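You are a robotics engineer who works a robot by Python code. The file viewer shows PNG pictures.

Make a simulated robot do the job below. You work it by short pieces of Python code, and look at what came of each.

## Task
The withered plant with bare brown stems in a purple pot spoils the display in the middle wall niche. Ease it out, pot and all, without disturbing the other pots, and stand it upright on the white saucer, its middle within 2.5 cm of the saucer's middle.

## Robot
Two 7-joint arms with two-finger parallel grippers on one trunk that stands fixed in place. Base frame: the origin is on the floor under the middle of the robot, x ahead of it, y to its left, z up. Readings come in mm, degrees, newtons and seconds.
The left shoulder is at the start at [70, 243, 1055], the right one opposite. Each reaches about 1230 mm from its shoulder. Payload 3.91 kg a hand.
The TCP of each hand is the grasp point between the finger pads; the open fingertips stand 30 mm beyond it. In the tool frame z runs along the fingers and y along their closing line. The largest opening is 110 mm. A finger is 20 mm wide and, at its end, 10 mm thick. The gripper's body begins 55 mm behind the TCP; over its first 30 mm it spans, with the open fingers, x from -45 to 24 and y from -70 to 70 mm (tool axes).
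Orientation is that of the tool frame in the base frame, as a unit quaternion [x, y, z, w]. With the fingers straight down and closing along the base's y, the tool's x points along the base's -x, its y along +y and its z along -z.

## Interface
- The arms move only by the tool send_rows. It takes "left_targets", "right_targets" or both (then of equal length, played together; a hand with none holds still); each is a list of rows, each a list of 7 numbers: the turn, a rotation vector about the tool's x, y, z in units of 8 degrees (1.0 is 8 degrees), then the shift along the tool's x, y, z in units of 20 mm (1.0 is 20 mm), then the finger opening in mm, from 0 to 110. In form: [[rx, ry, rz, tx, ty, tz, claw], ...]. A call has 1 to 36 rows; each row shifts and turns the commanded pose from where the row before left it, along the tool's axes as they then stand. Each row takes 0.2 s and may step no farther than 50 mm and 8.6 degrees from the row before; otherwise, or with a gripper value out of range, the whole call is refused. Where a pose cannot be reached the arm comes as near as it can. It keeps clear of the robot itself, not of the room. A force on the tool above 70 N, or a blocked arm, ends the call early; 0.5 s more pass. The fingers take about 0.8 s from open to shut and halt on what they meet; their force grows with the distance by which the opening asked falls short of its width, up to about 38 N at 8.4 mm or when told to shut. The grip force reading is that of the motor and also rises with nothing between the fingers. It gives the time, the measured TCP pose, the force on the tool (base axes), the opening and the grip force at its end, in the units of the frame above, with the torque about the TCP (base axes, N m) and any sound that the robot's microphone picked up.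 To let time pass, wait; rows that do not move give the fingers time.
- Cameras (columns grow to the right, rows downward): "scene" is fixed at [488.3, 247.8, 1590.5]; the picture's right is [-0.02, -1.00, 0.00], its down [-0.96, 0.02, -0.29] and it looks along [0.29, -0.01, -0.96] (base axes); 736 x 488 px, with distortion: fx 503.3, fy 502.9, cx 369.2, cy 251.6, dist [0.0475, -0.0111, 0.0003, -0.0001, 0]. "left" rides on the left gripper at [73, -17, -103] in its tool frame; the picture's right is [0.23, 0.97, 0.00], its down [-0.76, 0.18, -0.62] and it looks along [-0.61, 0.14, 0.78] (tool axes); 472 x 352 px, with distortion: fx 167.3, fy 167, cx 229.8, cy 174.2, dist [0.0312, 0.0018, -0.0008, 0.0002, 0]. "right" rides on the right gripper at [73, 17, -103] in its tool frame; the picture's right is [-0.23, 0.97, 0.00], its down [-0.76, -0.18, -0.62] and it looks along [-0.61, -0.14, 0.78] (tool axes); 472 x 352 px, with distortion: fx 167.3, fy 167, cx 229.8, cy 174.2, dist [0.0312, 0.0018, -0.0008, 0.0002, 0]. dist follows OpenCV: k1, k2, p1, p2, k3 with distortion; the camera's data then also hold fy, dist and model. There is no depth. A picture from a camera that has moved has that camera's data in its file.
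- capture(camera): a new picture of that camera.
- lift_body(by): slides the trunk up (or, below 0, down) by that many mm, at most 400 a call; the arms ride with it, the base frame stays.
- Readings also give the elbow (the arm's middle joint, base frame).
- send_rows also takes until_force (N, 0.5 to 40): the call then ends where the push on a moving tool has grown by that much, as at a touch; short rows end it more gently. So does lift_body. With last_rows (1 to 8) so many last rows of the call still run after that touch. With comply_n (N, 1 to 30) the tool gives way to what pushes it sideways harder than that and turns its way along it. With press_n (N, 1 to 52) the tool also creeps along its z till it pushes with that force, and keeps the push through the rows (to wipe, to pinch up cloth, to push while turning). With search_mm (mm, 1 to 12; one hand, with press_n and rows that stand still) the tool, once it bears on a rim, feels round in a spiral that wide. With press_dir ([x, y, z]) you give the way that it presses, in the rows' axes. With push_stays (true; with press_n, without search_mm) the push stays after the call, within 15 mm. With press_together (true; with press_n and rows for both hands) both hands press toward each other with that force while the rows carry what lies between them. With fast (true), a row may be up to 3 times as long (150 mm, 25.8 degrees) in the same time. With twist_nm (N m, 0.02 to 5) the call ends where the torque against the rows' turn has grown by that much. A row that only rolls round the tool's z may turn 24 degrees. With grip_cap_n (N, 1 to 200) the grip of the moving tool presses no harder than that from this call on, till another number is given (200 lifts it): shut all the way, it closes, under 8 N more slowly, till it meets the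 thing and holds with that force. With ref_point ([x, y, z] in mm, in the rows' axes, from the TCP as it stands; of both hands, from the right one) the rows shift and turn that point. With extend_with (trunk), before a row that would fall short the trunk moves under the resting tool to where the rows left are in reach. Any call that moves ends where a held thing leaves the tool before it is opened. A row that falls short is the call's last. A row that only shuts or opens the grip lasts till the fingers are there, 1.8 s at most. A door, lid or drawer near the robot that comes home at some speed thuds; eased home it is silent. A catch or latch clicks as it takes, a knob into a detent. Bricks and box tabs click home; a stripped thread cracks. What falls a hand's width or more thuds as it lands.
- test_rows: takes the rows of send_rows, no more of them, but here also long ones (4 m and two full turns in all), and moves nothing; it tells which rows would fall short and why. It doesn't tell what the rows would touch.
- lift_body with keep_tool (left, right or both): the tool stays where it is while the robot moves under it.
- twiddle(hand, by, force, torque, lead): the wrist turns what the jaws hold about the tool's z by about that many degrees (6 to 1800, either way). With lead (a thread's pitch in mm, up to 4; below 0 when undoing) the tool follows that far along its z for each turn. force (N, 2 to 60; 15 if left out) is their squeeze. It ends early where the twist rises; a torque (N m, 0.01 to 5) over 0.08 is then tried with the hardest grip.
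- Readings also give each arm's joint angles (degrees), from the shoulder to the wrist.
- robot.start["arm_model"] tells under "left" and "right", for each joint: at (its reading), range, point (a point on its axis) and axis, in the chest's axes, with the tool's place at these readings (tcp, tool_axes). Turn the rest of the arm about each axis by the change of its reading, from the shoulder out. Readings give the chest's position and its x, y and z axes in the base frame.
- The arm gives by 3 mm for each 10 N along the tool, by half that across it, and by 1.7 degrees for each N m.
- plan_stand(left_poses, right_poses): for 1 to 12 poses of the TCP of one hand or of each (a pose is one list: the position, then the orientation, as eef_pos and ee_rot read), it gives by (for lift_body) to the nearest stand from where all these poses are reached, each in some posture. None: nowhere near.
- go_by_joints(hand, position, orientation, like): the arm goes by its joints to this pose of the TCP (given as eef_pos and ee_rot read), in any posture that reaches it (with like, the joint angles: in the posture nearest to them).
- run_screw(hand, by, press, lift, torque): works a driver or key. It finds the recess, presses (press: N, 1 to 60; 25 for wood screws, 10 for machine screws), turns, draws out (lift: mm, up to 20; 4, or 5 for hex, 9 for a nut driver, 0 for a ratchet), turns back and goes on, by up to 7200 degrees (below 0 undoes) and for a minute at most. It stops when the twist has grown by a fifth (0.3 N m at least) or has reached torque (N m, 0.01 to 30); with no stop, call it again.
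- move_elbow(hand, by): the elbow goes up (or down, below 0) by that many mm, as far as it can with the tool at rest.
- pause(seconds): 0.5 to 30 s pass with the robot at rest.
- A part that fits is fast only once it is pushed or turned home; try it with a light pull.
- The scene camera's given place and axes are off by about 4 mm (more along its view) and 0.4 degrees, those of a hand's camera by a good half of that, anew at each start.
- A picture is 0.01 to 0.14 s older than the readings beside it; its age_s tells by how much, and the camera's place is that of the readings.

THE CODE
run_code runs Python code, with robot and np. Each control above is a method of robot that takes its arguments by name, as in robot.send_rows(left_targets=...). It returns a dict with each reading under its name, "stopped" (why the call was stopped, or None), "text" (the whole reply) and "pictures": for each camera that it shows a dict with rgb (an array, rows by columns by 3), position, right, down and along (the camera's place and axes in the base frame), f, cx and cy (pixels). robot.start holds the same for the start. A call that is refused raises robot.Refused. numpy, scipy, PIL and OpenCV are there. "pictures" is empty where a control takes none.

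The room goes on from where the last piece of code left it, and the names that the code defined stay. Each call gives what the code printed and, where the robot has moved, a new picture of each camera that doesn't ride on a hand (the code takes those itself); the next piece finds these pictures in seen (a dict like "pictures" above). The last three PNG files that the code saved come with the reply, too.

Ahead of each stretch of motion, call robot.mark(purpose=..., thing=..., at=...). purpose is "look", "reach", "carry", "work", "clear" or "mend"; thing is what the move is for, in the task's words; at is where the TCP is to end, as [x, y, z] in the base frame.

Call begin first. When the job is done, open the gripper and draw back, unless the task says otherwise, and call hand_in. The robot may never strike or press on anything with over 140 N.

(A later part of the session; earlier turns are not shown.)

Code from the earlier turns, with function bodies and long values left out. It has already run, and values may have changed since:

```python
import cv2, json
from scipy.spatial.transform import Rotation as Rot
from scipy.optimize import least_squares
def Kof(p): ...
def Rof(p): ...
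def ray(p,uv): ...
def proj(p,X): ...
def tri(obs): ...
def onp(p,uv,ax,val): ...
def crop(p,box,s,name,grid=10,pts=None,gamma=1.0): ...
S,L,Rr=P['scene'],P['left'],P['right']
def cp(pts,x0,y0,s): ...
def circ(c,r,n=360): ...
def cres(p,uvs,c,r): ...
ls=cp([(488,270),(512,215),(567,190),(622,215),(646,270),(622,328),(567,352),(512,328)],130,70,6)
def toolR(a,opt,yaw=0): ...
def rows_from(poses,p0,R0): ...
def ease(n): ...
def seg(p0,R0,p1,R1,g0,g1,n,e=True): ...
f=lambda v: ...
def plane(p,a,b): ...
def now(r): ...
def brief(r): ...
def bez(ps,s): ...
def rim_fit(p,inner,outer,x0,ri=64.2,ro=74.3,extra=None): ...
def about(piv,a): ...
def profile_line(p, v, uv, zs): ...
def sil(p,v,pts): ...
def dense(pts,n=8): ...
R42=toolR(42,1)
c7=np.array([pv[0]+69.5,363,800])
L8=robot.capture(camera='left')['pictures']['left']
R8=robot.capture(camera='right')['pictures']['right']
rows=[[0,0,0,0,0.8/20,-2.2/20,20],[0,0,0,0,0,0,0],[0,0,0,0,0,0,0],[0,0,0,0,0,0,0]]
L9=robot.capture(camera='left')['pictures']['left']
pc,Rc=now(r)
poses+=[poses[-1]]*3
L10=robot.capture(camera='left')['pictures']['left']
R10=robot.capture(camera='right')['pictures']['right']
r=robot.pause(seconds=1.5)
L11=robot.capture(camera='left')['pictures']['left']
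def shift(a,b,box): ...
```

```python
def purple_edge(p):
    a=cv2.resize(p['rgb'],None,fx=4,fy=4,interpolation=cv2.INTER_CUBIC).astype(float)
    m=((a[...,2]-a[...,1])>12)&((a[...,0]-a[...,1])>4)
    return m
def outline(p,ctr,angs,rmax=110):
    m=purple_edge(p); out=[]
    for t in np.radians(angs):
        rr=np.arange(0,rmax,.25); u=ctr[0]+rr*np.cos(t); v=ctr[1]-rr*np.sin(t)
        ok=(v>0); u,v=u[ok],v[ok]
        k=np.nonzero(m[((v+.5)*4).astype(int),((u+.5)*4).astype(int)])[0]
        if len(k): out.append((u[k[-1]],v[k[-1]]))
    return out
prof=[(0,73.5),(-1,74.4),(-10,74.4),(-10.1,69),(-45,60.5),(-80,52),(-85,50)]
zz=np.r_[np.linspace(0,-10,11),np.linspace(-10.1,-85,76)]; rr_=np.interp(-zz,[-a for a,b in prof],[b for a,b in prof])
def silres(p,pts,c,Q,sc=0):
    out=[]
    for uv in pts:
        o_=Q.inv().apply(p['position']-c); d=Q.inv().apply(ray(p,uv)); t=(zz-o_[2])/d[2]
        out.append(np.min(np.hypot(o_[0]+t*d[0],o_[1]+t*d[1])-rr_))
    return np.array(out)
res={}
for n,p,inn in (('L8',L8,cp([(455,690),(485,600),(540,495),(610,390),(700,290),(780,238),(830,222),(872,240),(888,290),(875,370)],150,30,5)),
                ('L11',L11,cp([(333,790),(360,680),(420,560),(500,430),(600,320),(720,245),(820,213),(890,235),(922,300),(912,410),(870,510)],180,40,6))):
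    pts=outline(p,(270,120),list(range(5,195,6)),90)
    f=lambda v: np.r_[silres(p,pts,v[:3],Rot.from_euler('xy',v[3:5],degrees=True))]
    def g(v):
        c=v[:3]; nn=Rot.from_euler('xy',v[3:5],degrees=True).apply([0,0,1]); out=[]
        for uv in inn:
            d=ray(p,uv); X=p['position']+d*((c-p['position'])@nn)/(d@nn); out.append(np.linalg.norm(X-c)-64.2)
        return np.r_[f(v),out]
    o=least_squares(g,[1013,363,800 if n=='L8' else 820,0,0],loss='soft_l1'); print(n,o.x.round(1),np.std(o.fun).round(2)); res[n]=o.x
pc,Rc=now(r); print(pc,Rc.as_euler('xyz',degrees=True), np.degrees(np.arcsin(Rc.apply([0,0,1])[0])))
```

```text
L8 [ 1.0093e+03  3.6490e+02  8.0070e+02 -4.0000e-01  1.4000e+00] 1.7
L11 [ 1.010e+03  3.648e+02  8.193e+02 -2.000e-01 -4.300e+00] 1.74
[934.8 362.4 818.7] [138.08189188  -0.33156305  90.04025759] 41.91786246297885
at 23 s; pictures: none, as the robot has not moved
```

```python
pc,Rc=now(r)
YAW=20; Rp=toolR(37,1,YAW)
off=Rot.from_euler('z',YAW,degrees=True).apply([76,1,0])
sau=np.array([623,630.5,190.])
E=np.r_[sau[:2]-off[:2],400.]
P1=pc+[-135,0,8]
pts=[pc+(P1-pc)*s for s in np.linspace(0,1,60)]+[bez([P1,P1+[-150,0,5],E+[0,0,330],E],s) for s in np.linspace(0,1,240)[1:]]
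pts=np.array(pts); al=np.r_[0,np.cumsum(np.linalg.norm(np.diff(pts,axis=0),axis=1))]
n=30; t=(np.arange(n)+.5)/n; w=np.minimum(1,np.minimum(0.08+t/0.33,0.08+(1-t)/0.22)); ss=np.cumsum(w)/w.sum()*al[-1]
sm=lambda x:(lambda c:c*c*(3-2*c))(np.clip(x,0,1))
poses=[(np.array([np.interp(s,al,pts[:,k]) for k in range(3)]),toolR(42-5*sm((s-40)/220),1,YAW*sm((s-170)/(al[-1]-200))),0) for s in ss]
print(al[-1],np.diff(np.r_[0,ss]).max()); print(np.array([p for p,_,_ in poses]).round()[::2])
rows=rows_from(poses,pc,R42)
t_=robot.test_rows(left_targets=rows+[[0,0,0,*(Rp.inv().apply([0,0,-150])/20).tolist(),0]])['text']; print(t_)
if t_.startswith('every row'):
    robot.mark(purpose='carry',thing='withered plant in the purple pot',at=[float(E[0]),float(E[1]),265.])
    r=robot.send_rows(left_targets=rows); brief(r); print(E,Rp.as_quat())
    L12=robot.capture(camera='left')['pictures']['left']
    crop(L12,(0,0,472,352),3,'a.png',20,gamma=0.8,pts=proj(L12,circ(sau,68.5,60)))
    print('creep',shift(L11,L12,(300,70,330,120)))
```

```text
760.4128467687085 33.03531324824576
[[930. 362. 819.]
 [912. 362. 820.]
 [880. 362. 822.]
 [835. 362. 825.]
 [776. 364. 827.]
 [716. 388. 816.]
 [668. 426. 791.]
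 [631. 467. 755.]
 [603. 507. 711.]
 [583. 541. 658.]
 [568. 569. 600.]
 [559. 588. 538.]
 [554. 599. 476.]
 [552. 603. 430.]
 [552. 604. 405.]]
left hand would fall short: row 25, 26, 27, 28, 29, 30, 31 (row 25: joint 1 at its end (1 is at the shoulder); short by 30.0 mm and 1.0 degrees; another posture of the arm reaches the last pose; with extend_with the robot looks for a place from which the rows are in reach)
at 23 s; pictures: scene
```

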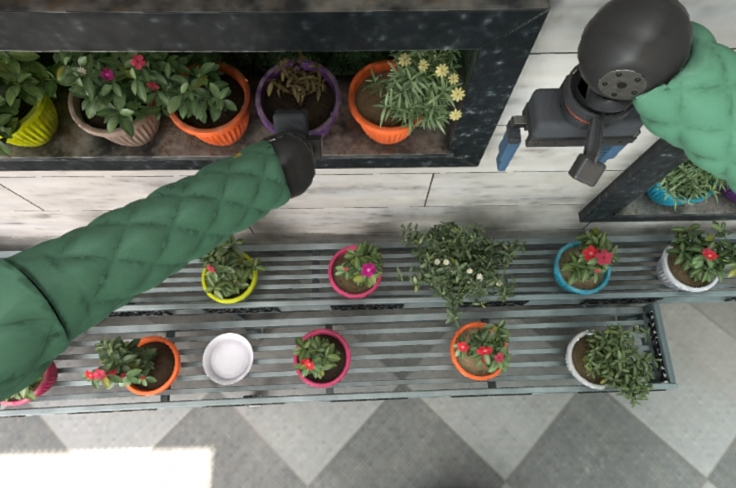

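```python
print('bush flowers',tri([(S,(446,262)),(Rr,(244.5,72))]),tri([(S,(479.5,276.5)),(Rr,(221,67))]))
def carry(YAW,zend,n=30):
    off=Rot.from_euler('z',YAW,degrees=True).apply([76,1,0])
    E=np.r_[sau[:2]-off[:2],zend]
    P1=pc+[-135,0,8]
    pts=np.array([pc+(P1-pc)*s for s in np.linspace(0,1,60)]+[bez([P1,P1+[-150,0,5],E+[0,0,(800-zend)*.82],E],s) for s in np.linspace(0,1,240)[1:]])
    al=np.r_[0,np.cumsum(np.linalg.norm(np.diff(pts,axis=0),axis=1))]
    t=(np.arange(n)+.5)/n; w=np.minimum(1,np.minimum(0.08+t/0.33,0.08+(1-t)/0.22)); ss=np.cumsum(w)/w.sum()*al[-1]
    poses=[(np.array([np.interp(s,al,pts[:,k]) for k in range(3)]),toolR(42-5*sm((s-40)/220),1,YAW*sm((s-170)/(al[-1]-200))),0) for s in ss]
    return poses,E
for Y in (-45,-30,-15,0,10,35,50):
    poses,E=carry(Y,400); 
    poses2=poses+[(E+[0,0,-30*k],poses[-1][1],0) for k in range(1,6)]
    print(Y,robot.test_rows(left_targets=rows_from(poses2,pc,R42))['text'])
```

```text
bush flowers (array([822.6,  57.4, 415.9]), [array([-0.7, -1. ]), array([-0.6, -0.7])]) (array([790.1, -23.2, 398.3]), [array([-1.3, -1.2]), array([-1. , -0.8])])
-45 left hand would fall short: row 35 (row 35: joint 7 at its end (1 is at the shoulder); short by 26.0 mm and 0.0 degrees; another posture of the arm reaches the last pose; with extend_with the robot looks for a place from which the rows are in reach)
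-30 every row is in reach
-15 every row is in reach
0 every row is in reach
10 every row is in reach
35 left hand would fall short: row 24, 25, 26, 27, 28, 29, 30, 31, 32, 33, 34, 35 (row 24: joint 1 at its end (1 is at the shoulder); short by 23.0 mm and 1.0 degrees; another posture of the arm reaches the last pose; with extend_with the robot looks for a place from which the rows are in reach)
50 left hand would fall short: row 23, 24, 25, 26, 27, 28, 29, 30, 31, 32, 33, 34, 35 (row 23: joint 1 at its end (1 is at the shoulder); short by 8.0 mm and 1.0 degrees; another posture of the arm reaches the last pose; with extend_with the robot looks for a place from which the rows are in reach)
at 23 s; pictures: scene
```

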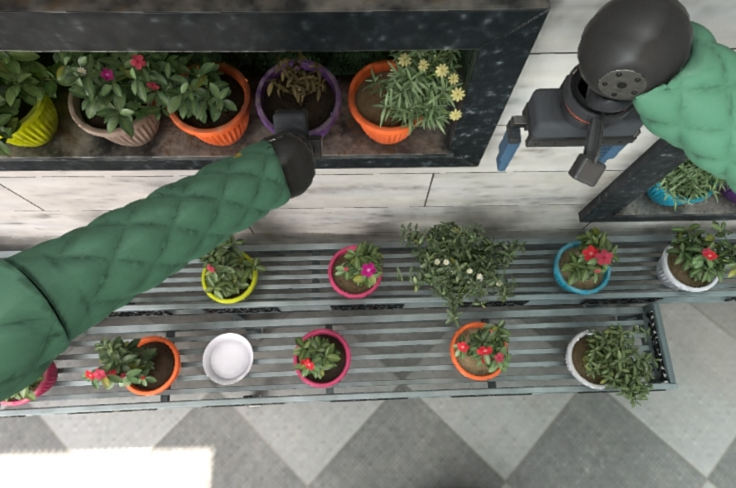

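```python
M=robot.start['arm_model']['left']
Cp=np.array(r['chest position']);Ca=np.array(r['chest axes'])
def fk(q):
    Rm=np.eye(3);t=np.zeros(3);pts=[]
    for i in range(7):
        a=np.array(M['axis'][i]);a=a/np.linalg.norm(a);p=np.array(M['point'][i])
        pts.append(Rm@p+t)
        Ri=Rot.from_rotvec(a*np.radians(q[i]-M['at'][i])).as_matrix()
        t=Rm@(p-Ri@p)+t;Rm=Rm@Ri
    return Cp+Ca.T@(Rm@np.array(M['tcp'])+t),Rot.from_matrix(Ca.T@Rm@np.array(M['tool_axes']).T),[Cp+Ca.T@p for p in pts]
q=np.array(r['left_joint angles']); a,b,c=fk(q); print(a.round(),b.as_quat().round(3),c[3].round())
lo,hi=np.array(M['range']).T
def ik(q0,p,Q,dz=0):
    def f(q):
        a,b,_=fk(q); return np.r_[a+[0,0,dz]-p,(b*Q.inv()).as_rotvec(degrees=True)*5,(q-q0)*.02]
    o=least_squares(f,np.clip(q0,lo+1.01,hi-1.01),bounds=(lo+1,hi-1)); return o.x,np.linalg.norm(o.fun[:6])
for Y in (0,):
    poses,E=carry(Y,400); poses2=poses+[(E+[0,0,-30*k],poses[-1][1],0) for k in range(1,6)]
    qq=q.copy()
    for i,(p,Q,_) in enumerate(poses2):
        qq,e=ik(qq,p,Q)
        if i%2==0: print(i,p.round(),qq.round(),round(e,1),fk(qq)[2][3].round())
```

```text
[929. 359. 829.] [0.66  0.659 0.258 0.252] [ 444.  601. 1221.]
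0 [930. 362. 819.] [-62. 136.  38.  97.  59. -33. -15.] 0.0 [ 445.  602. 1216.]
2 [911. 362. 820.] [-61. 134.  38. 100.  57. -34. -13.] 0.0 [ 434.  613. 1216.]
4 [879. 362. 822.] [-60. 131.  38. 105.  54. -37. -11.] 0.0 [ 414.  631. 1216.]
6 [833. 362. 825.] [-57. 128.  37. 111.  52. -40. -10.] 0.0 [ 386.  654. 1217.]
8 [773. 365. 826.] [-54. 123.  35. 118.  51. -43. -10.] 0.0 [ 348.  680. 1215.]
10 [713. 392. 815.] [-50. 116.  31. 124.  50. -46. -13.] 0.0 [ 293.  717. 1194.]
12 [666. 433. 790.] [-47. 107.  27. 128.  47. -46. -18.] 0.0 [ 227.  752. 1150.]
14 [630. 478. 755.] [-44.  97.  23. 128.  45. -47. -27.] 0.0 [ 156.  775. 1088.]
16 [602. 521. 712.] [-45.  87.  22. 127.  43. -46. -36.] 0.0 [  91.  781. 1022.]
18 [580. 558. 660.] [-48.  82.  21. 123.  41. -42. -41.] 0.0 [ 52. 778. 988.]
20 [565. 589. 603.] [-48.  81.  15. 119.  37. -35. -40.] 0.0 [ 44. 777. 979.]
22 [555. 611. 540.] [-37.  78.   1. 113.  33. -31. -42.] 0.0 [ 39. 770. 945.]
24 [549. 624. 477.] [-28.  72.  -9. 107.  32. -29. -47.] 0.0 [ 27. 754. 888.]
26 [547. 629. 431.] [-23.  68. -13. 103.  32. -27. -51.] 0.0 [ 24. 740. 849.]
28 [547. 629. 405.] [-21.  66. -16. 100.  31. -26. -52.] 0.0 [ 24. 730. 828.]
30 [547. 630. 370.] [-18.  63. -19.  96.  31. -25. -55.] 0.0 [ 26. 717. 800.]
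32 [547. 630. 310.] [-14.  58. -23.  89.  31. -21. -58.] 0.0 [ 35. 693. 759.]
34 [547. 630. 250.] [-10.  54. -28.  81.  31. -17. -62.] 0.0 [ 50. 669. 722.]
at 23 s; pictures: none, as the robot has not moved
```

```python
YAW=-5; poses,E=carry(YAW,390,32); Rp=poses[-1][1]
rows=rows_from(poses,pc,R42)
t_=robot.test_rows(left_targets=rows+[[0,0,0,*(Rp.inv().apply([0,0,-35])/20).tolist(),0]]*4)['text']; print(t_)
if t_.startswith('every row'):
    robot.mark(purpose='carry',thing='withered plant in the purple pot',at=[float(E[0]),float(E[1]),265.])
    r=robot.send_rows(left_targets=rows); brief(r); print(E,Rp.as_quat())
    L12=robot.capture(camera='left')['pictures']['left']
    crop(L12,(0,0,472,352),3,'a.png',20,gamma=0.8,pts=proj(L12,circ(sau,68.5,60)))
    print('creep',shift(L11,L12,(300,70,330,120)))
```

```text
every row is in reach
{'stopped': None, 'clock': 30.1, 'left_eef_pos': [548.7, 640.4, 394.5], 'left_ee_rot': [0.7, 0.641, 0.215, 0.231], 'left_wrist_force': [0.1, -1.1, -8.4], 'left_torque': [0.01, 0.69, -0.06], 'left_finger_gap': 14.6, 'left_gripper_force': 38.5, 'left_joint angles': [-22.2, 64.3, -13.0, 98.2, 41.1, -24.6, -67.9], 'left_elbow': [11.7, 725.4, 817.2]}
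[547.2020472  636.12764175 390.        ] [0.69917754 0.64067818 0.21436792 0.23394153]
creep (array([ 0.13, -0.24], dtype=float32), 0.98)
at 30 s; pictures: scene, a.png
```

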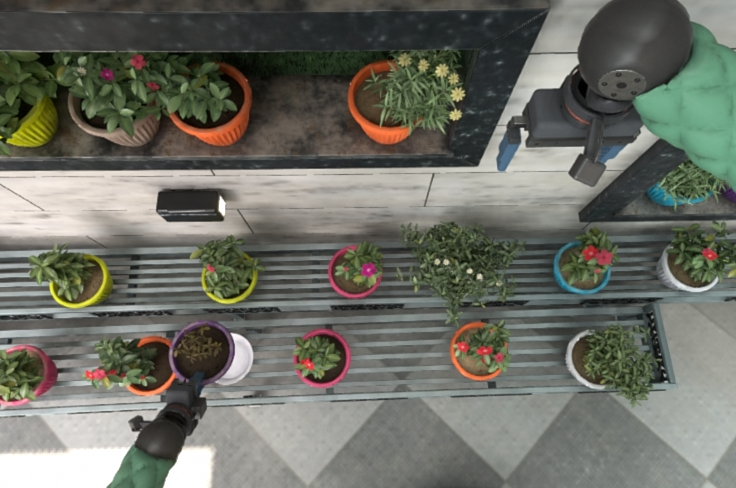

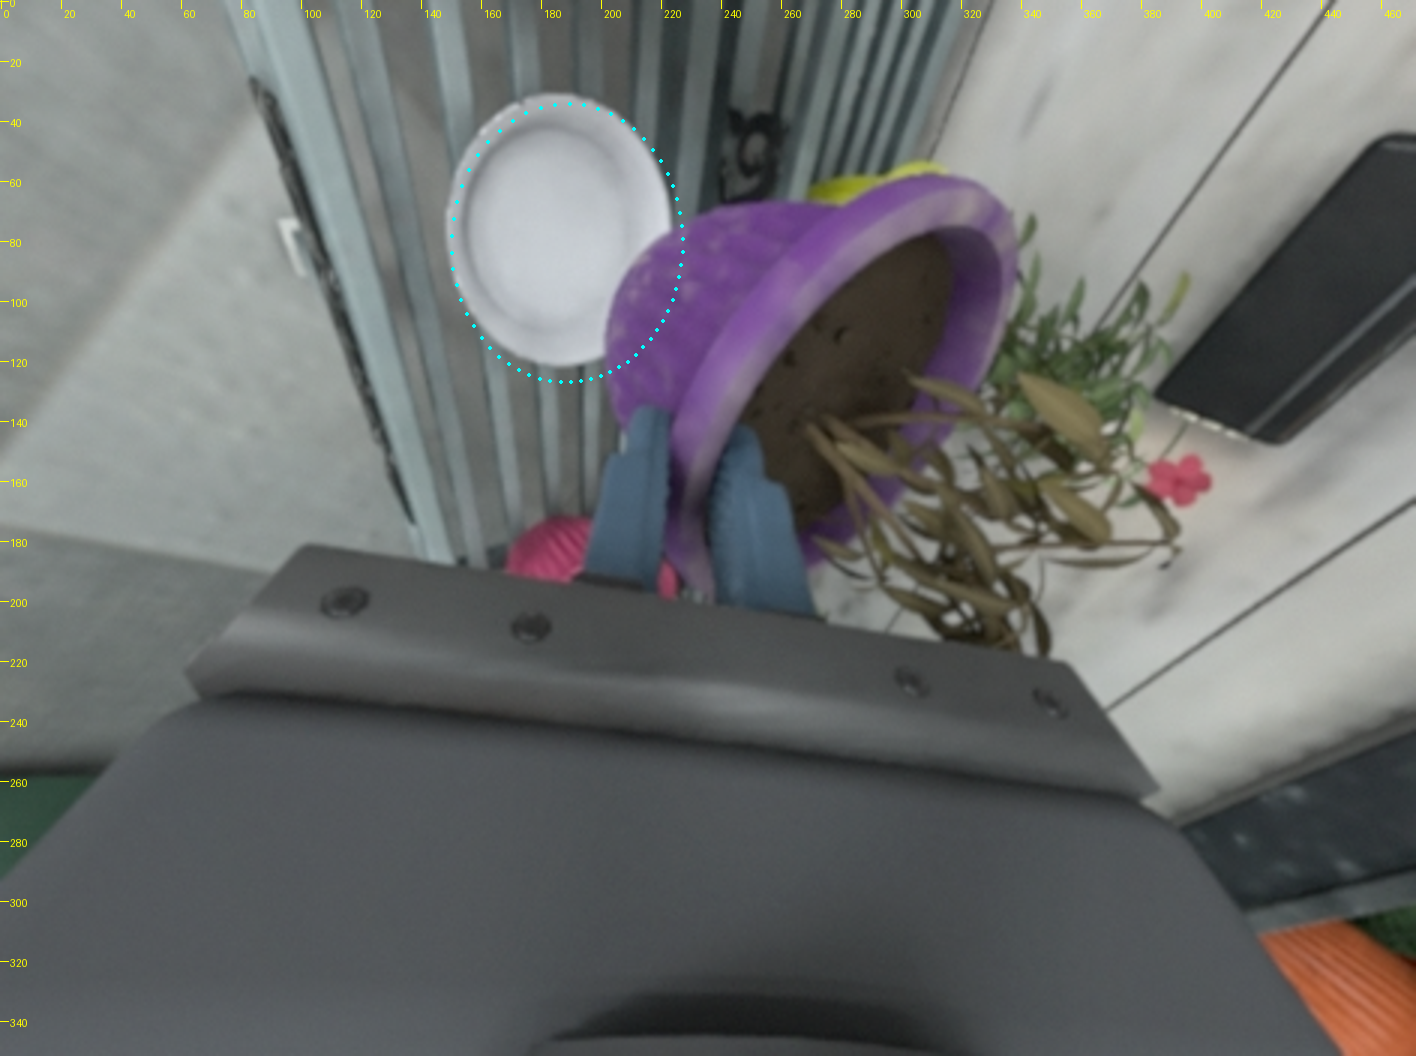

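```python
L12=robot.capture(camera='left')['pictures']['left']; S12=robot.capture(camera='scene')['pictures']['scene']
def white_outline(p,ctr,angs,r0,r1):
    g=cv2.GaussianBlur(cv2.resize(p['rgb'],None,fx=4,fy=4,interpolation=cv2.INTER_CUBIC).astype(np.float32).mean(2),(0,0),2); out=[]
    for t in np.radians(angs):
        rr=np.arange(r0,r1,.25); u=ctr[0]+rr*np.cos(t); v=ctr[1]-rr*np.sin(t)
        pr=g[((v+.5)*4).astype(int),((u+.5)*4).astype(int)]; k=np.argmin(np.gradient(pr)); out.append((u[k],v[k]))
    return out
l12=white_outline(L12,(186,76),range(10,285,10),33,50)
ssa=white_outline(S,(227.7,358.3),range(0,360,12),22,29)
o3=least_squares(lambda v: np.r_[np.array(cres(S,ssa,v[:3],v[3]))*.5,np.array(cres(L,ls,v[:3],v[3]))*.4,cres(L12,l12,v[:3],v[3])],[620,630,190,70],loss='soft_l1'); print('saucer',o3.x.round(1),np.round(o3.fun,1))
for z in (175,180,185,190):
    o=least_squares(lambda v: cres(L12,l12,np.r_[v[:2],z],v[2]),[620,630,70],loss='soft_l1'); o_=least_squares(lambda v: cres(S,ssa,np.r_[v[:2],z],v[2]),[620,630,70],loss='soft_l1'); print(z,o.x.round(1),o_.x.round(1))
crop(L12,(130,15,270,145),8,'a.png',10,pts=list(proj(L12,circ(o3.x[:3],o3.x[3],60))))
pc,Rc=now(r); cpot=pc+Rot.from_euler('z',YAW,degrees=True).apply([76,1,-4.5]); print(cpot)
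crop(S12,(140,300,280,440),8,'b.png',10,pts=proj(S12,circ(cpot,74.4,60)))
print(L12['position'])
```

```text
saucer [625.3 633.5 175.   67.8] [-0.1 -0.1 -0.1 -0.2  0.3  0.5  0.3  0.6  1.   1.4  0.9  1.2  1.3  1.1
  1.7  0.8  1.2  0.9  1.2  1.3  1.4  2.1  1.7  1.   0.9  0.3  0.4  0.4
  0.1  0.3  1.9  0.1 -0.1 -1.1 -0.7  0.2  2.4  2.7 -0.7  0.  -0.5 -1.
 -1.4 -0.9 -0.3 -0.7 -0.4 -0.8 -0.3 -0.1  0.1 -0.6  0.3 -0.4  0.4  0.5
 -0.3  0.1 -0.4  0.3 -0.7 -0.6 -0.7 -0.8 -0.3 -0.5]
175 [624.9 633.6  67.3] [624.9 634.9  69.4]
180 [622.4 635.1  66.2] [624.4 633.5  69.2]
185 [619.9 636.5  65. ] [623.9 632.2  68.9]
190 [617.4 638.   63.9] [623.4 630.8  68.7]
[624.4979528  634.77235825 390.        ]
[479.2 718.2 465.9]
at 30 s; pictures: a.png, b.png
```

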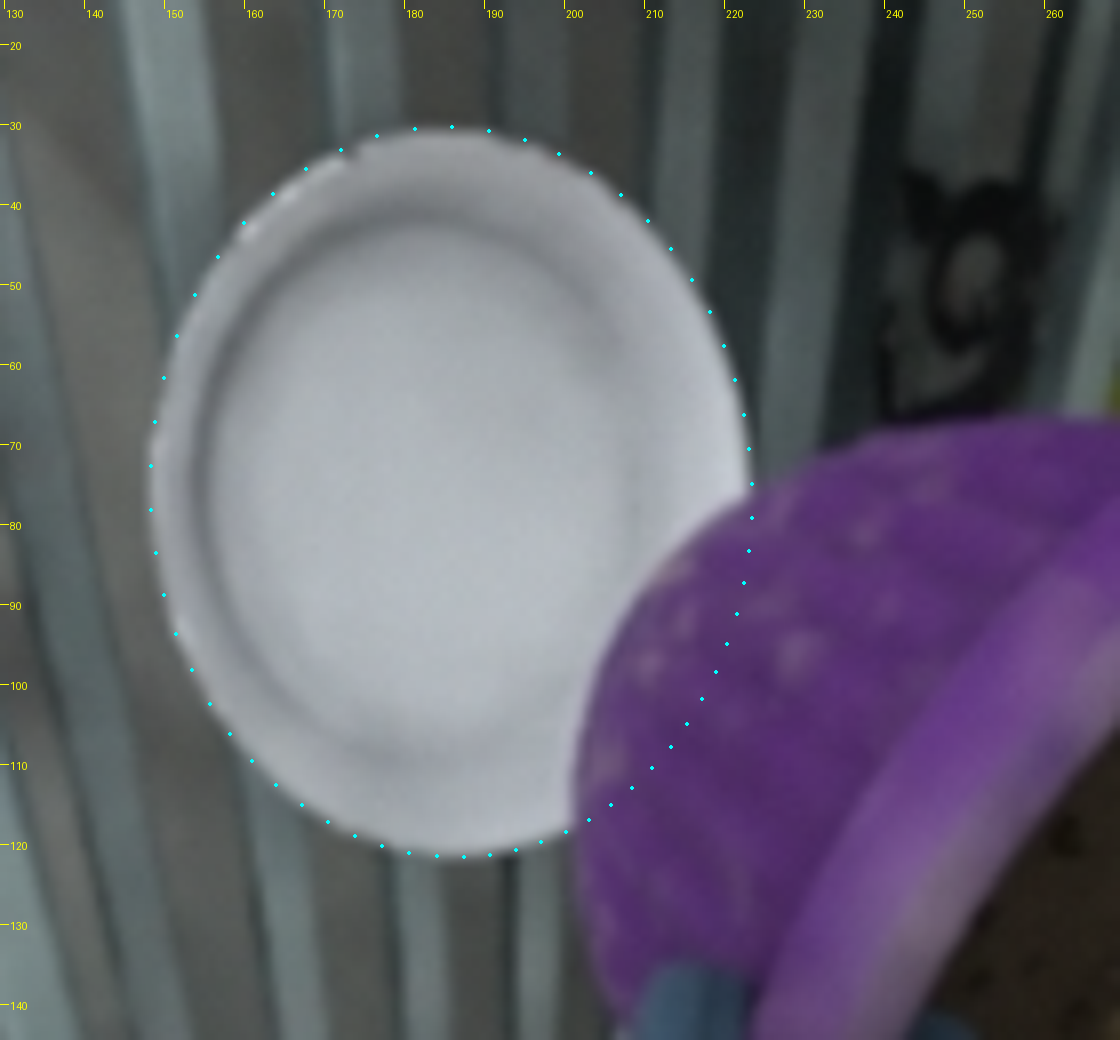

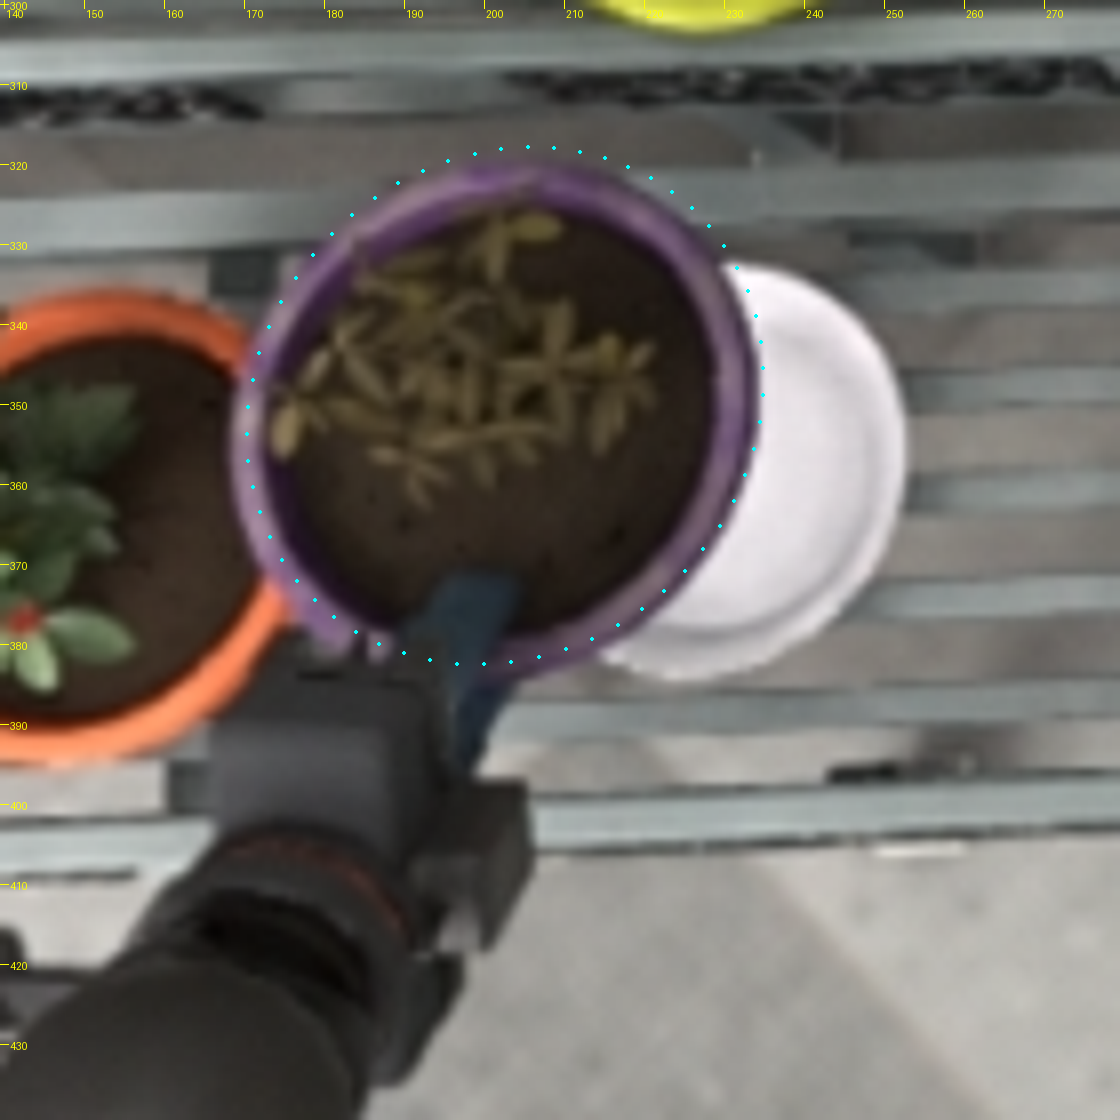

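```python
pc,Rc=now(r)
tgt=pc+np.array([3.5,-2,283-pc[2]])
poses=seg(pc,Rp,tgt,Rp,0,0,8); 
r=robot.send_rows(left_targets=rows_from(poses,pc,Rp)); brief(r); print(tgt)
L13=robot.capture(camera='left')['pictures']['left']; S13=robot.capture(camera='scene')['pictures']['scene']
pc,Rc=now(r); cpot=pc+Rot.from_euler('z',YAW,degrees=True).apply([76,1,-4.5]); print(cpot)
crop(L13,(130,20,360,220),5,'a.png',10,pts=list(proj(L13,np.r_[circ([626,633,172],68,60),circ(cpot+[0,0,-85],50,60)])))
crop(S13,(140,300,280,440),8,'b.png',10,pts=proj(S13,circ(cpot,74.4,60)))
```

```text
{'stopped': None, 'clock': 32.4, 'left_eef_pos': [552.3, 637.8, 281.0], 'left_ee_rot': [0.7, 0.641, 0.215, 0.231], 'left_wrist_force': [0.4, -0.1, -7.9], 'left_torque': [0.01, 0.67, 0.01], 'left_finger_gap': 14.6, 'left_gripper_force': 37.5, 'left_joint angles': [-12.2, 56.1, -23.3, 84.5, 42.8, -18.7, -76.4], 'left_elbow': [37.5, 683.3, 742.8]}
[552.2 638.4 283. ]
[628.0979528  632.17235825 276.5       ]
at 32 s; pictures: scene, a.png, b.png
```

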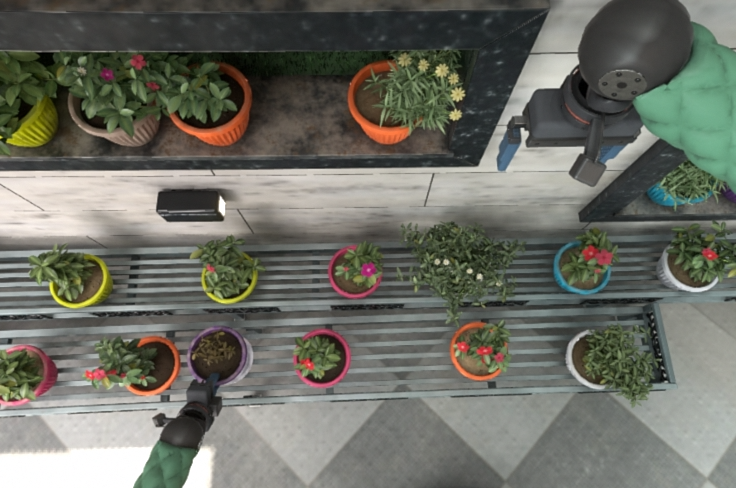

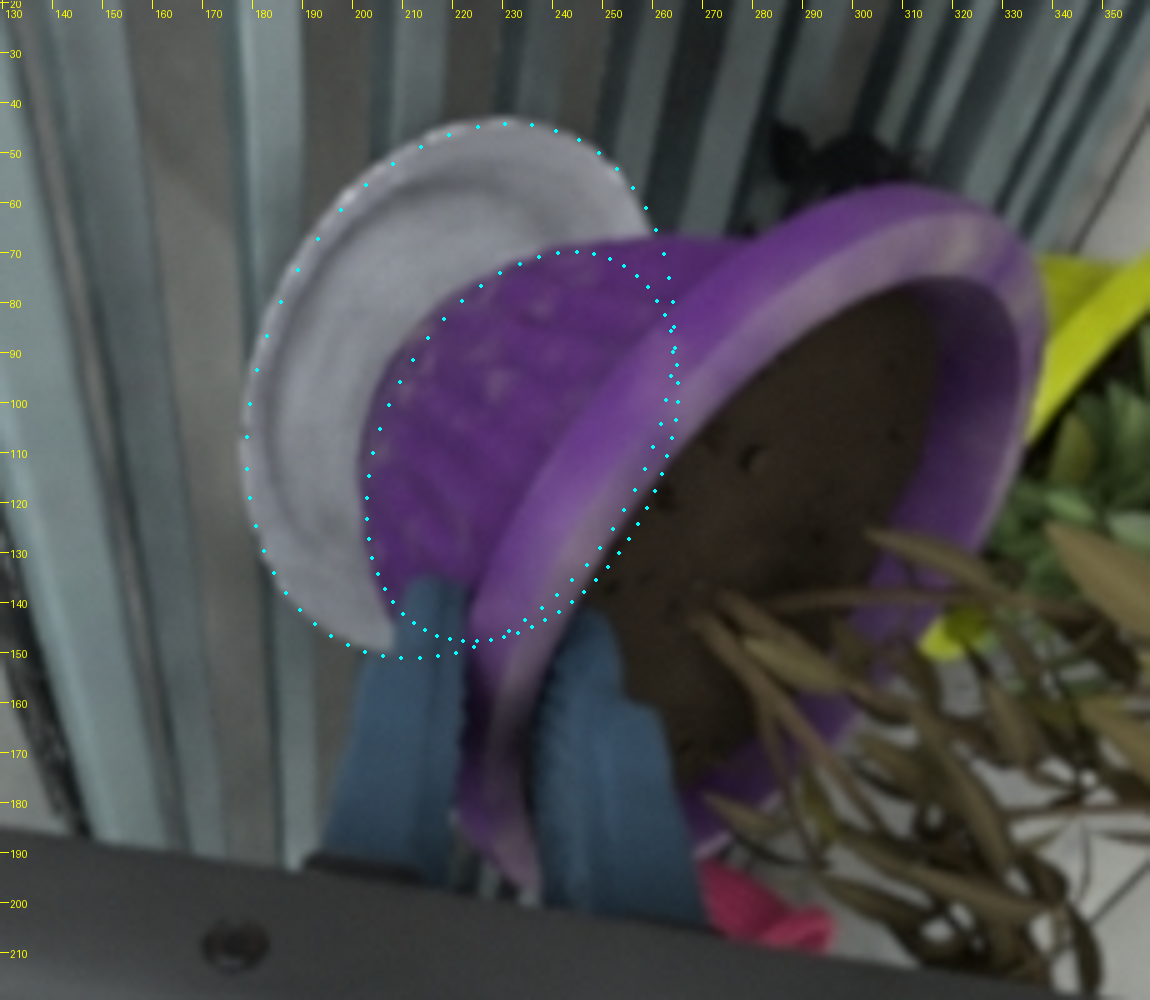

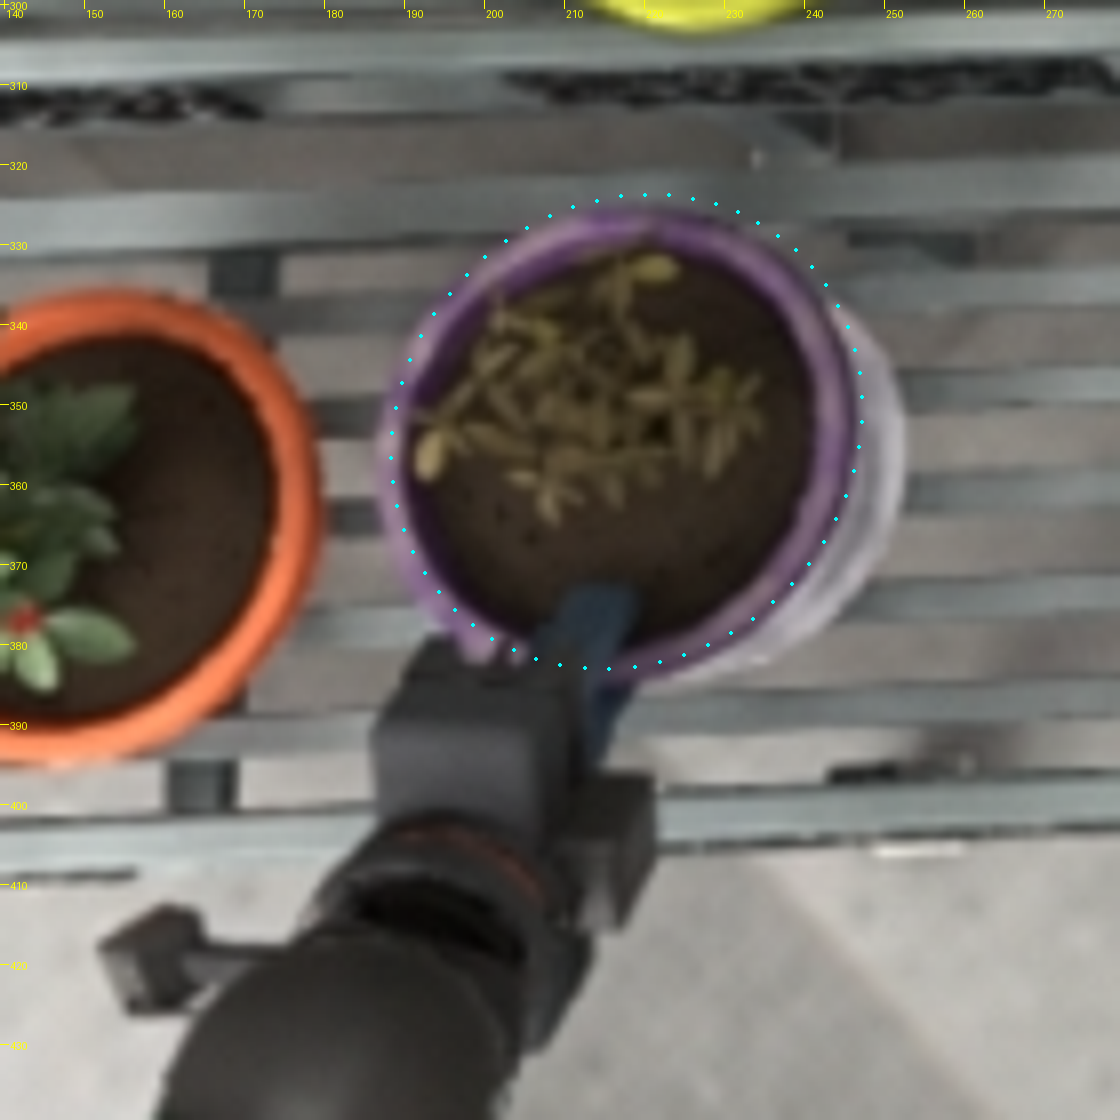

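```python
dn=Rp.inv().apply([0,0,-1.])
rows=[[0,0,0,*(dn*4.5/20).tolist(),0]]*6+[[0,0,0,*(dn*2.5/20).tolist(),0]]*10
robot.mark(purpose='carry',thing='withered plant in the purple pot',at=[552,638,245])
r=robot.send_rows(left_targets=rows,until_force=7); brief(r)
L14=robot.capture(camera='left')['pictures']['left']; S14=robot.capture(camera='scene')['pictures']['scene']
pc,Rc=now(r); cpot=pc+Rot.from_euler('z',YAW,degrees=True).apply([76,1,-4.5]); print(cpot)
crop(L14,(130,20,360,220),5,'a.png',10,gamma=.7,pts=list(proj(L14,np.r_[circ([626,633,172],68,60),circ(cpot+[0,0,-85],50,60)])))
```

```text
{'stopped': "stopped in row 8 (left hand): the force on the tool changed by as much as was asked; the commanded pose now lies on the row's line, as far along as the tool got", 'clock': 34.5, 'left_eef_pos': [550.8, 638.0, 253.1], 'left_ee_rot': [0.699, 0.641, 0.215, 0.233], 'left_wrist_force': [-0.5, -0.1, -6.3], 'left_torque': [-0.03, 0.62, -0.03], 'left_finger_gap': 14.6, 'left_gripper_force': 37.9, 'left_joint angles': [-10.1, 54.7, -26.0, 80.8, 44.2, -16.3, -78.6], 'left_elbow': [46.0, 674.8, 725.1]}
[626.5979528  632.37235825 248.6       ]
at 34 s; pictures: scene, a.png
```

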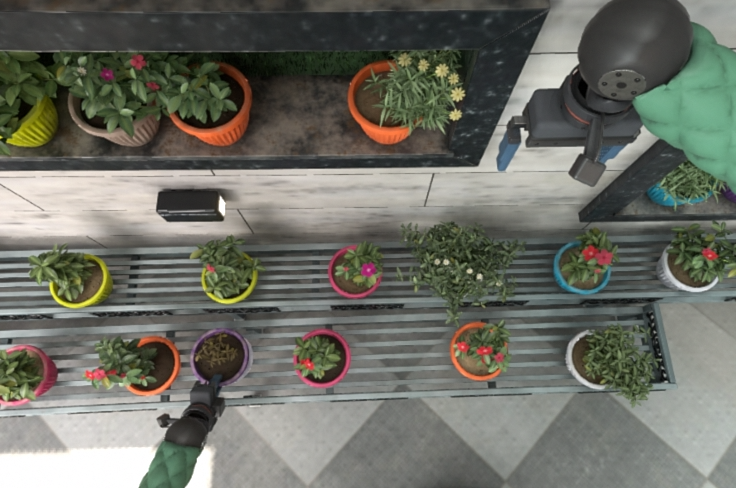

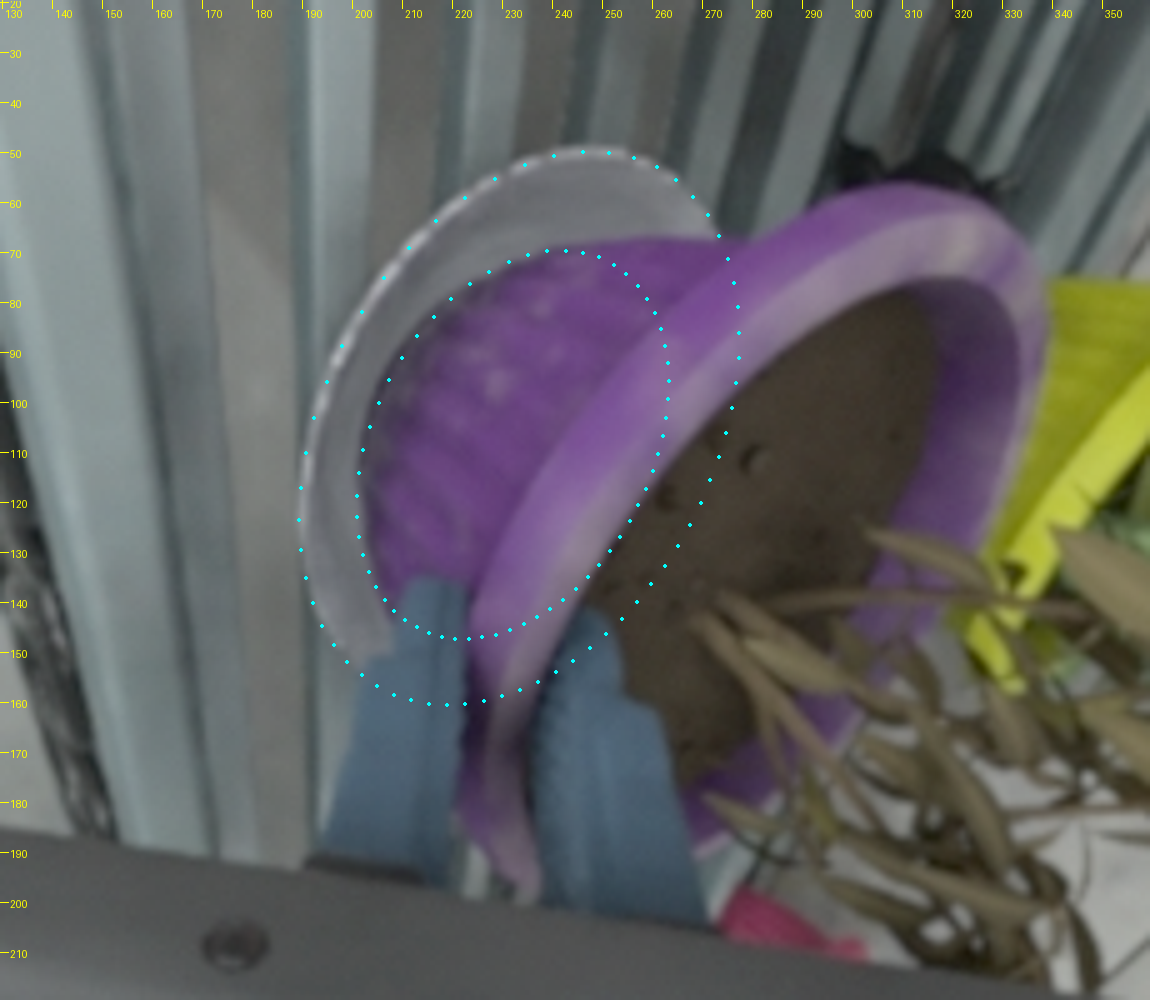

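```python
rows=[[0,0,0,*(dn*1.25/20).tolist(),0]]*2+[[0,0,0,0,0,0,0]]*2
r=robot.send_rows(left_targets=rows); brief(r)
L15=robot.capture(camera='left')['pictures']['left']
crop(L15,(130,20,360,220),5,'a.png',10,gamma=.7,pts=list(proj(L15,circ([626,633,172],68,60))))
```

```text
{'stopped': None, 'clock': 35.3, 'left_eef_pos': [550.7, 637.9, 252.9], 'left_ee_rot': [0.699, 0.64, 0.217, 0.234], 'left_wrist_force': [-1.4, 0.7, -0.3], 'left_mean force': [-1.65, 0.62, -0.38], 'left_torque': [0.02, 0.49, -0.05], 'left_finger_gap': 14.6, 'left_gripper_force': 37.9, 'left_joint angles': [-10.1, 54.6, -26.0, 80.6, 44.1, -16.1, -78.6], 'left_elbow': [44.2, 674.0, 727.7]}
at 35 s; pictures: scene, a.png
```

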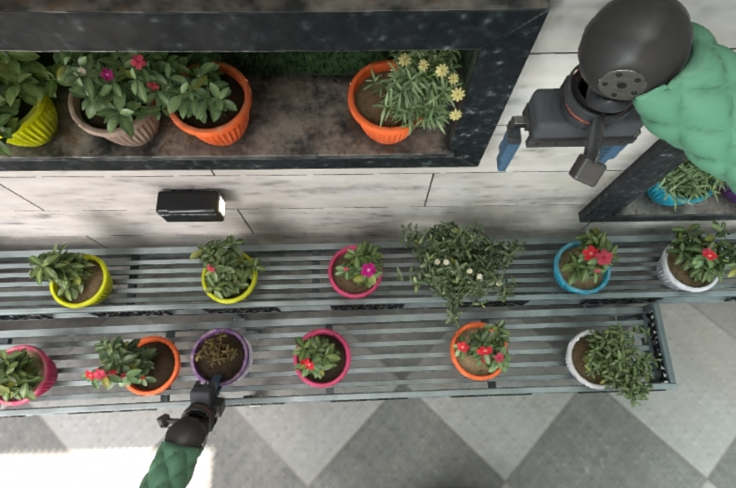

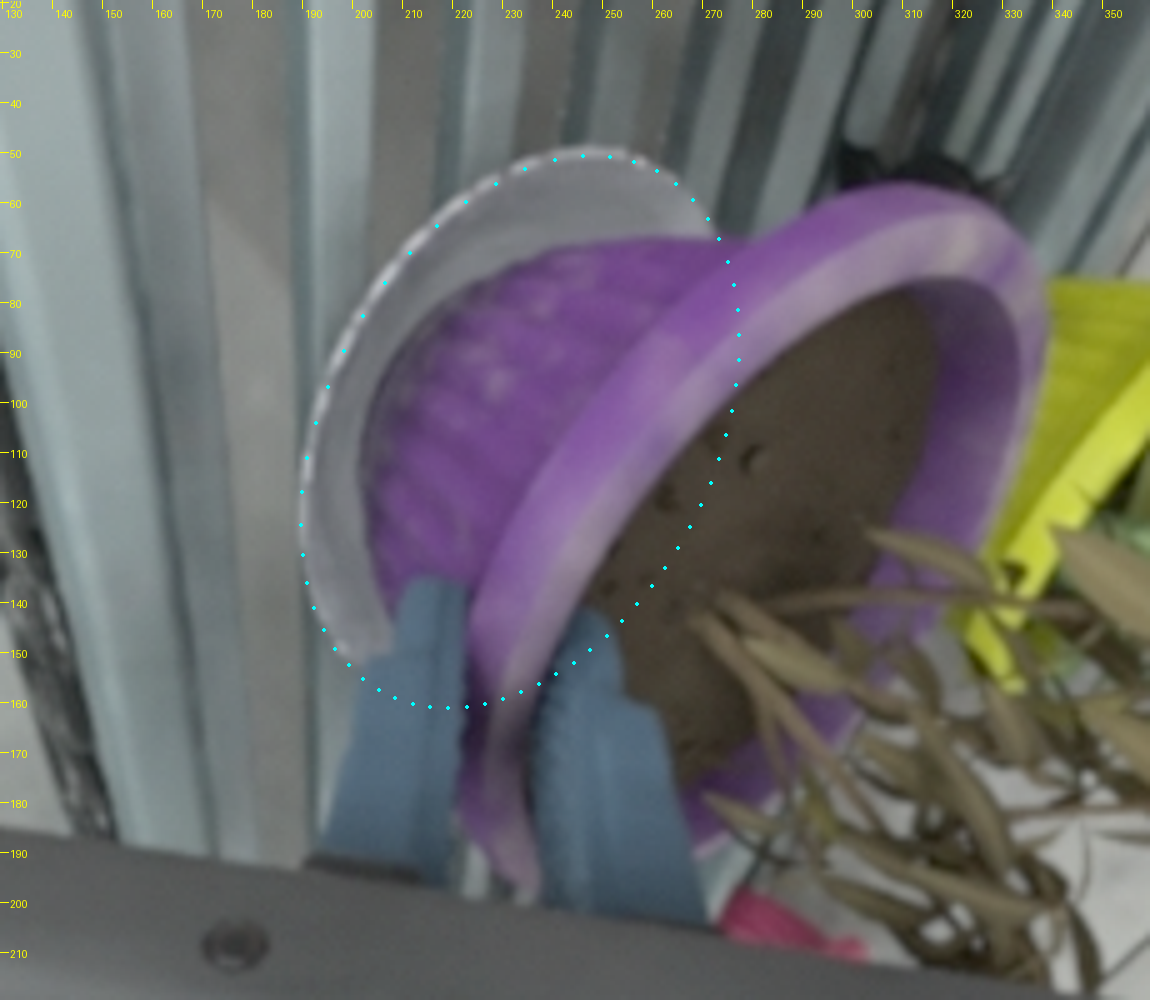

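```python
pc,Rc=now(r); endp=pc+Rp.apply([0,0,-150])
robot.mark(purpose='clear',thing='withered plant in the purple pot',at=[float(x) for x in endp])
r=robot.send_rows(left_targets=[[0,0,0,0,0,0,g] for g in (12,18,26,34)]); brief(r)
L16=robot.capture(camera='left')['pictures']['left']
crop(L16,(130,20,360,220),5,'a.png',10,gamma=.7,pts=list(proj(L16,circ([626,633,172],68,60))))
if r['left_finger_gap']>28 and np.linalg.norm(r['left_wrist_force'])<4:
    st_=[4,9,14,20,25,28,24,17,9]; gs=[34,34,34,38,50,70,90,105,110]
    r=robot.send_rows(left_targets=[[0,0,0,0,0,-s/20,g] for s,g in zip(st_,gs)]); brief(r)
L17=robot.capture(camera='left')['pictures']['left']; S17=robot.capture(camera='scene')['pictures']['scene']
crop(L17,(150,50,350,210),6,'b.png',10,gamma=.8,pts=list(proj(L17,circ([626,633,172],68,60))))
crop(S17,(140,300,280,440),8,'c.png',10,pts=proj(S17,circ([625,635.5,172],68,60)))
```

```text
{'stopped': None, 'clock': 38.2, 'left_eef_pos': [550.4, 638.1, 253.0], 'left_ee_rot': [0.699, 0.64, 0.217, 0.235], 'left_wrist_force': [0.6, 0.1, -0.3], 'left_mean force': [0.05, 0.04, -1.07], 'left_torque': [0.0, 0.0, 0.0], 'left_finger_gap': 33.9, 'left_gripper_force': 0.0, 'left_joint angles': [-10.1, 54.7, -26.3, 80.6, 44.1, -15.8, -78.4], 'left_elbow': [48.4, 673.2, 727.3]}
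{'stopped': None, 'clock': 40.4, 'left_eef_pos': [462.3, 646.4, 372.0], 'left_ee_rot': [0.703, 0.638, 0.215, 0.23], 'left_wrist_force': [-0.5, 0.5, -0.4], 'left_torque': [-0.02, -0.01, 0.0], 'left_finger_gap': 109.8, 'left_gripper_force': 0.1, 'left_joint angles': [-36.3, 63.0, -4.9, 100.8, 35.7, -19.5, -65.7], 'left_elbow': [-47.2, 723.4, 831.6]}
at 40 s; pictures: scene, a.png, b.png, c.png
```

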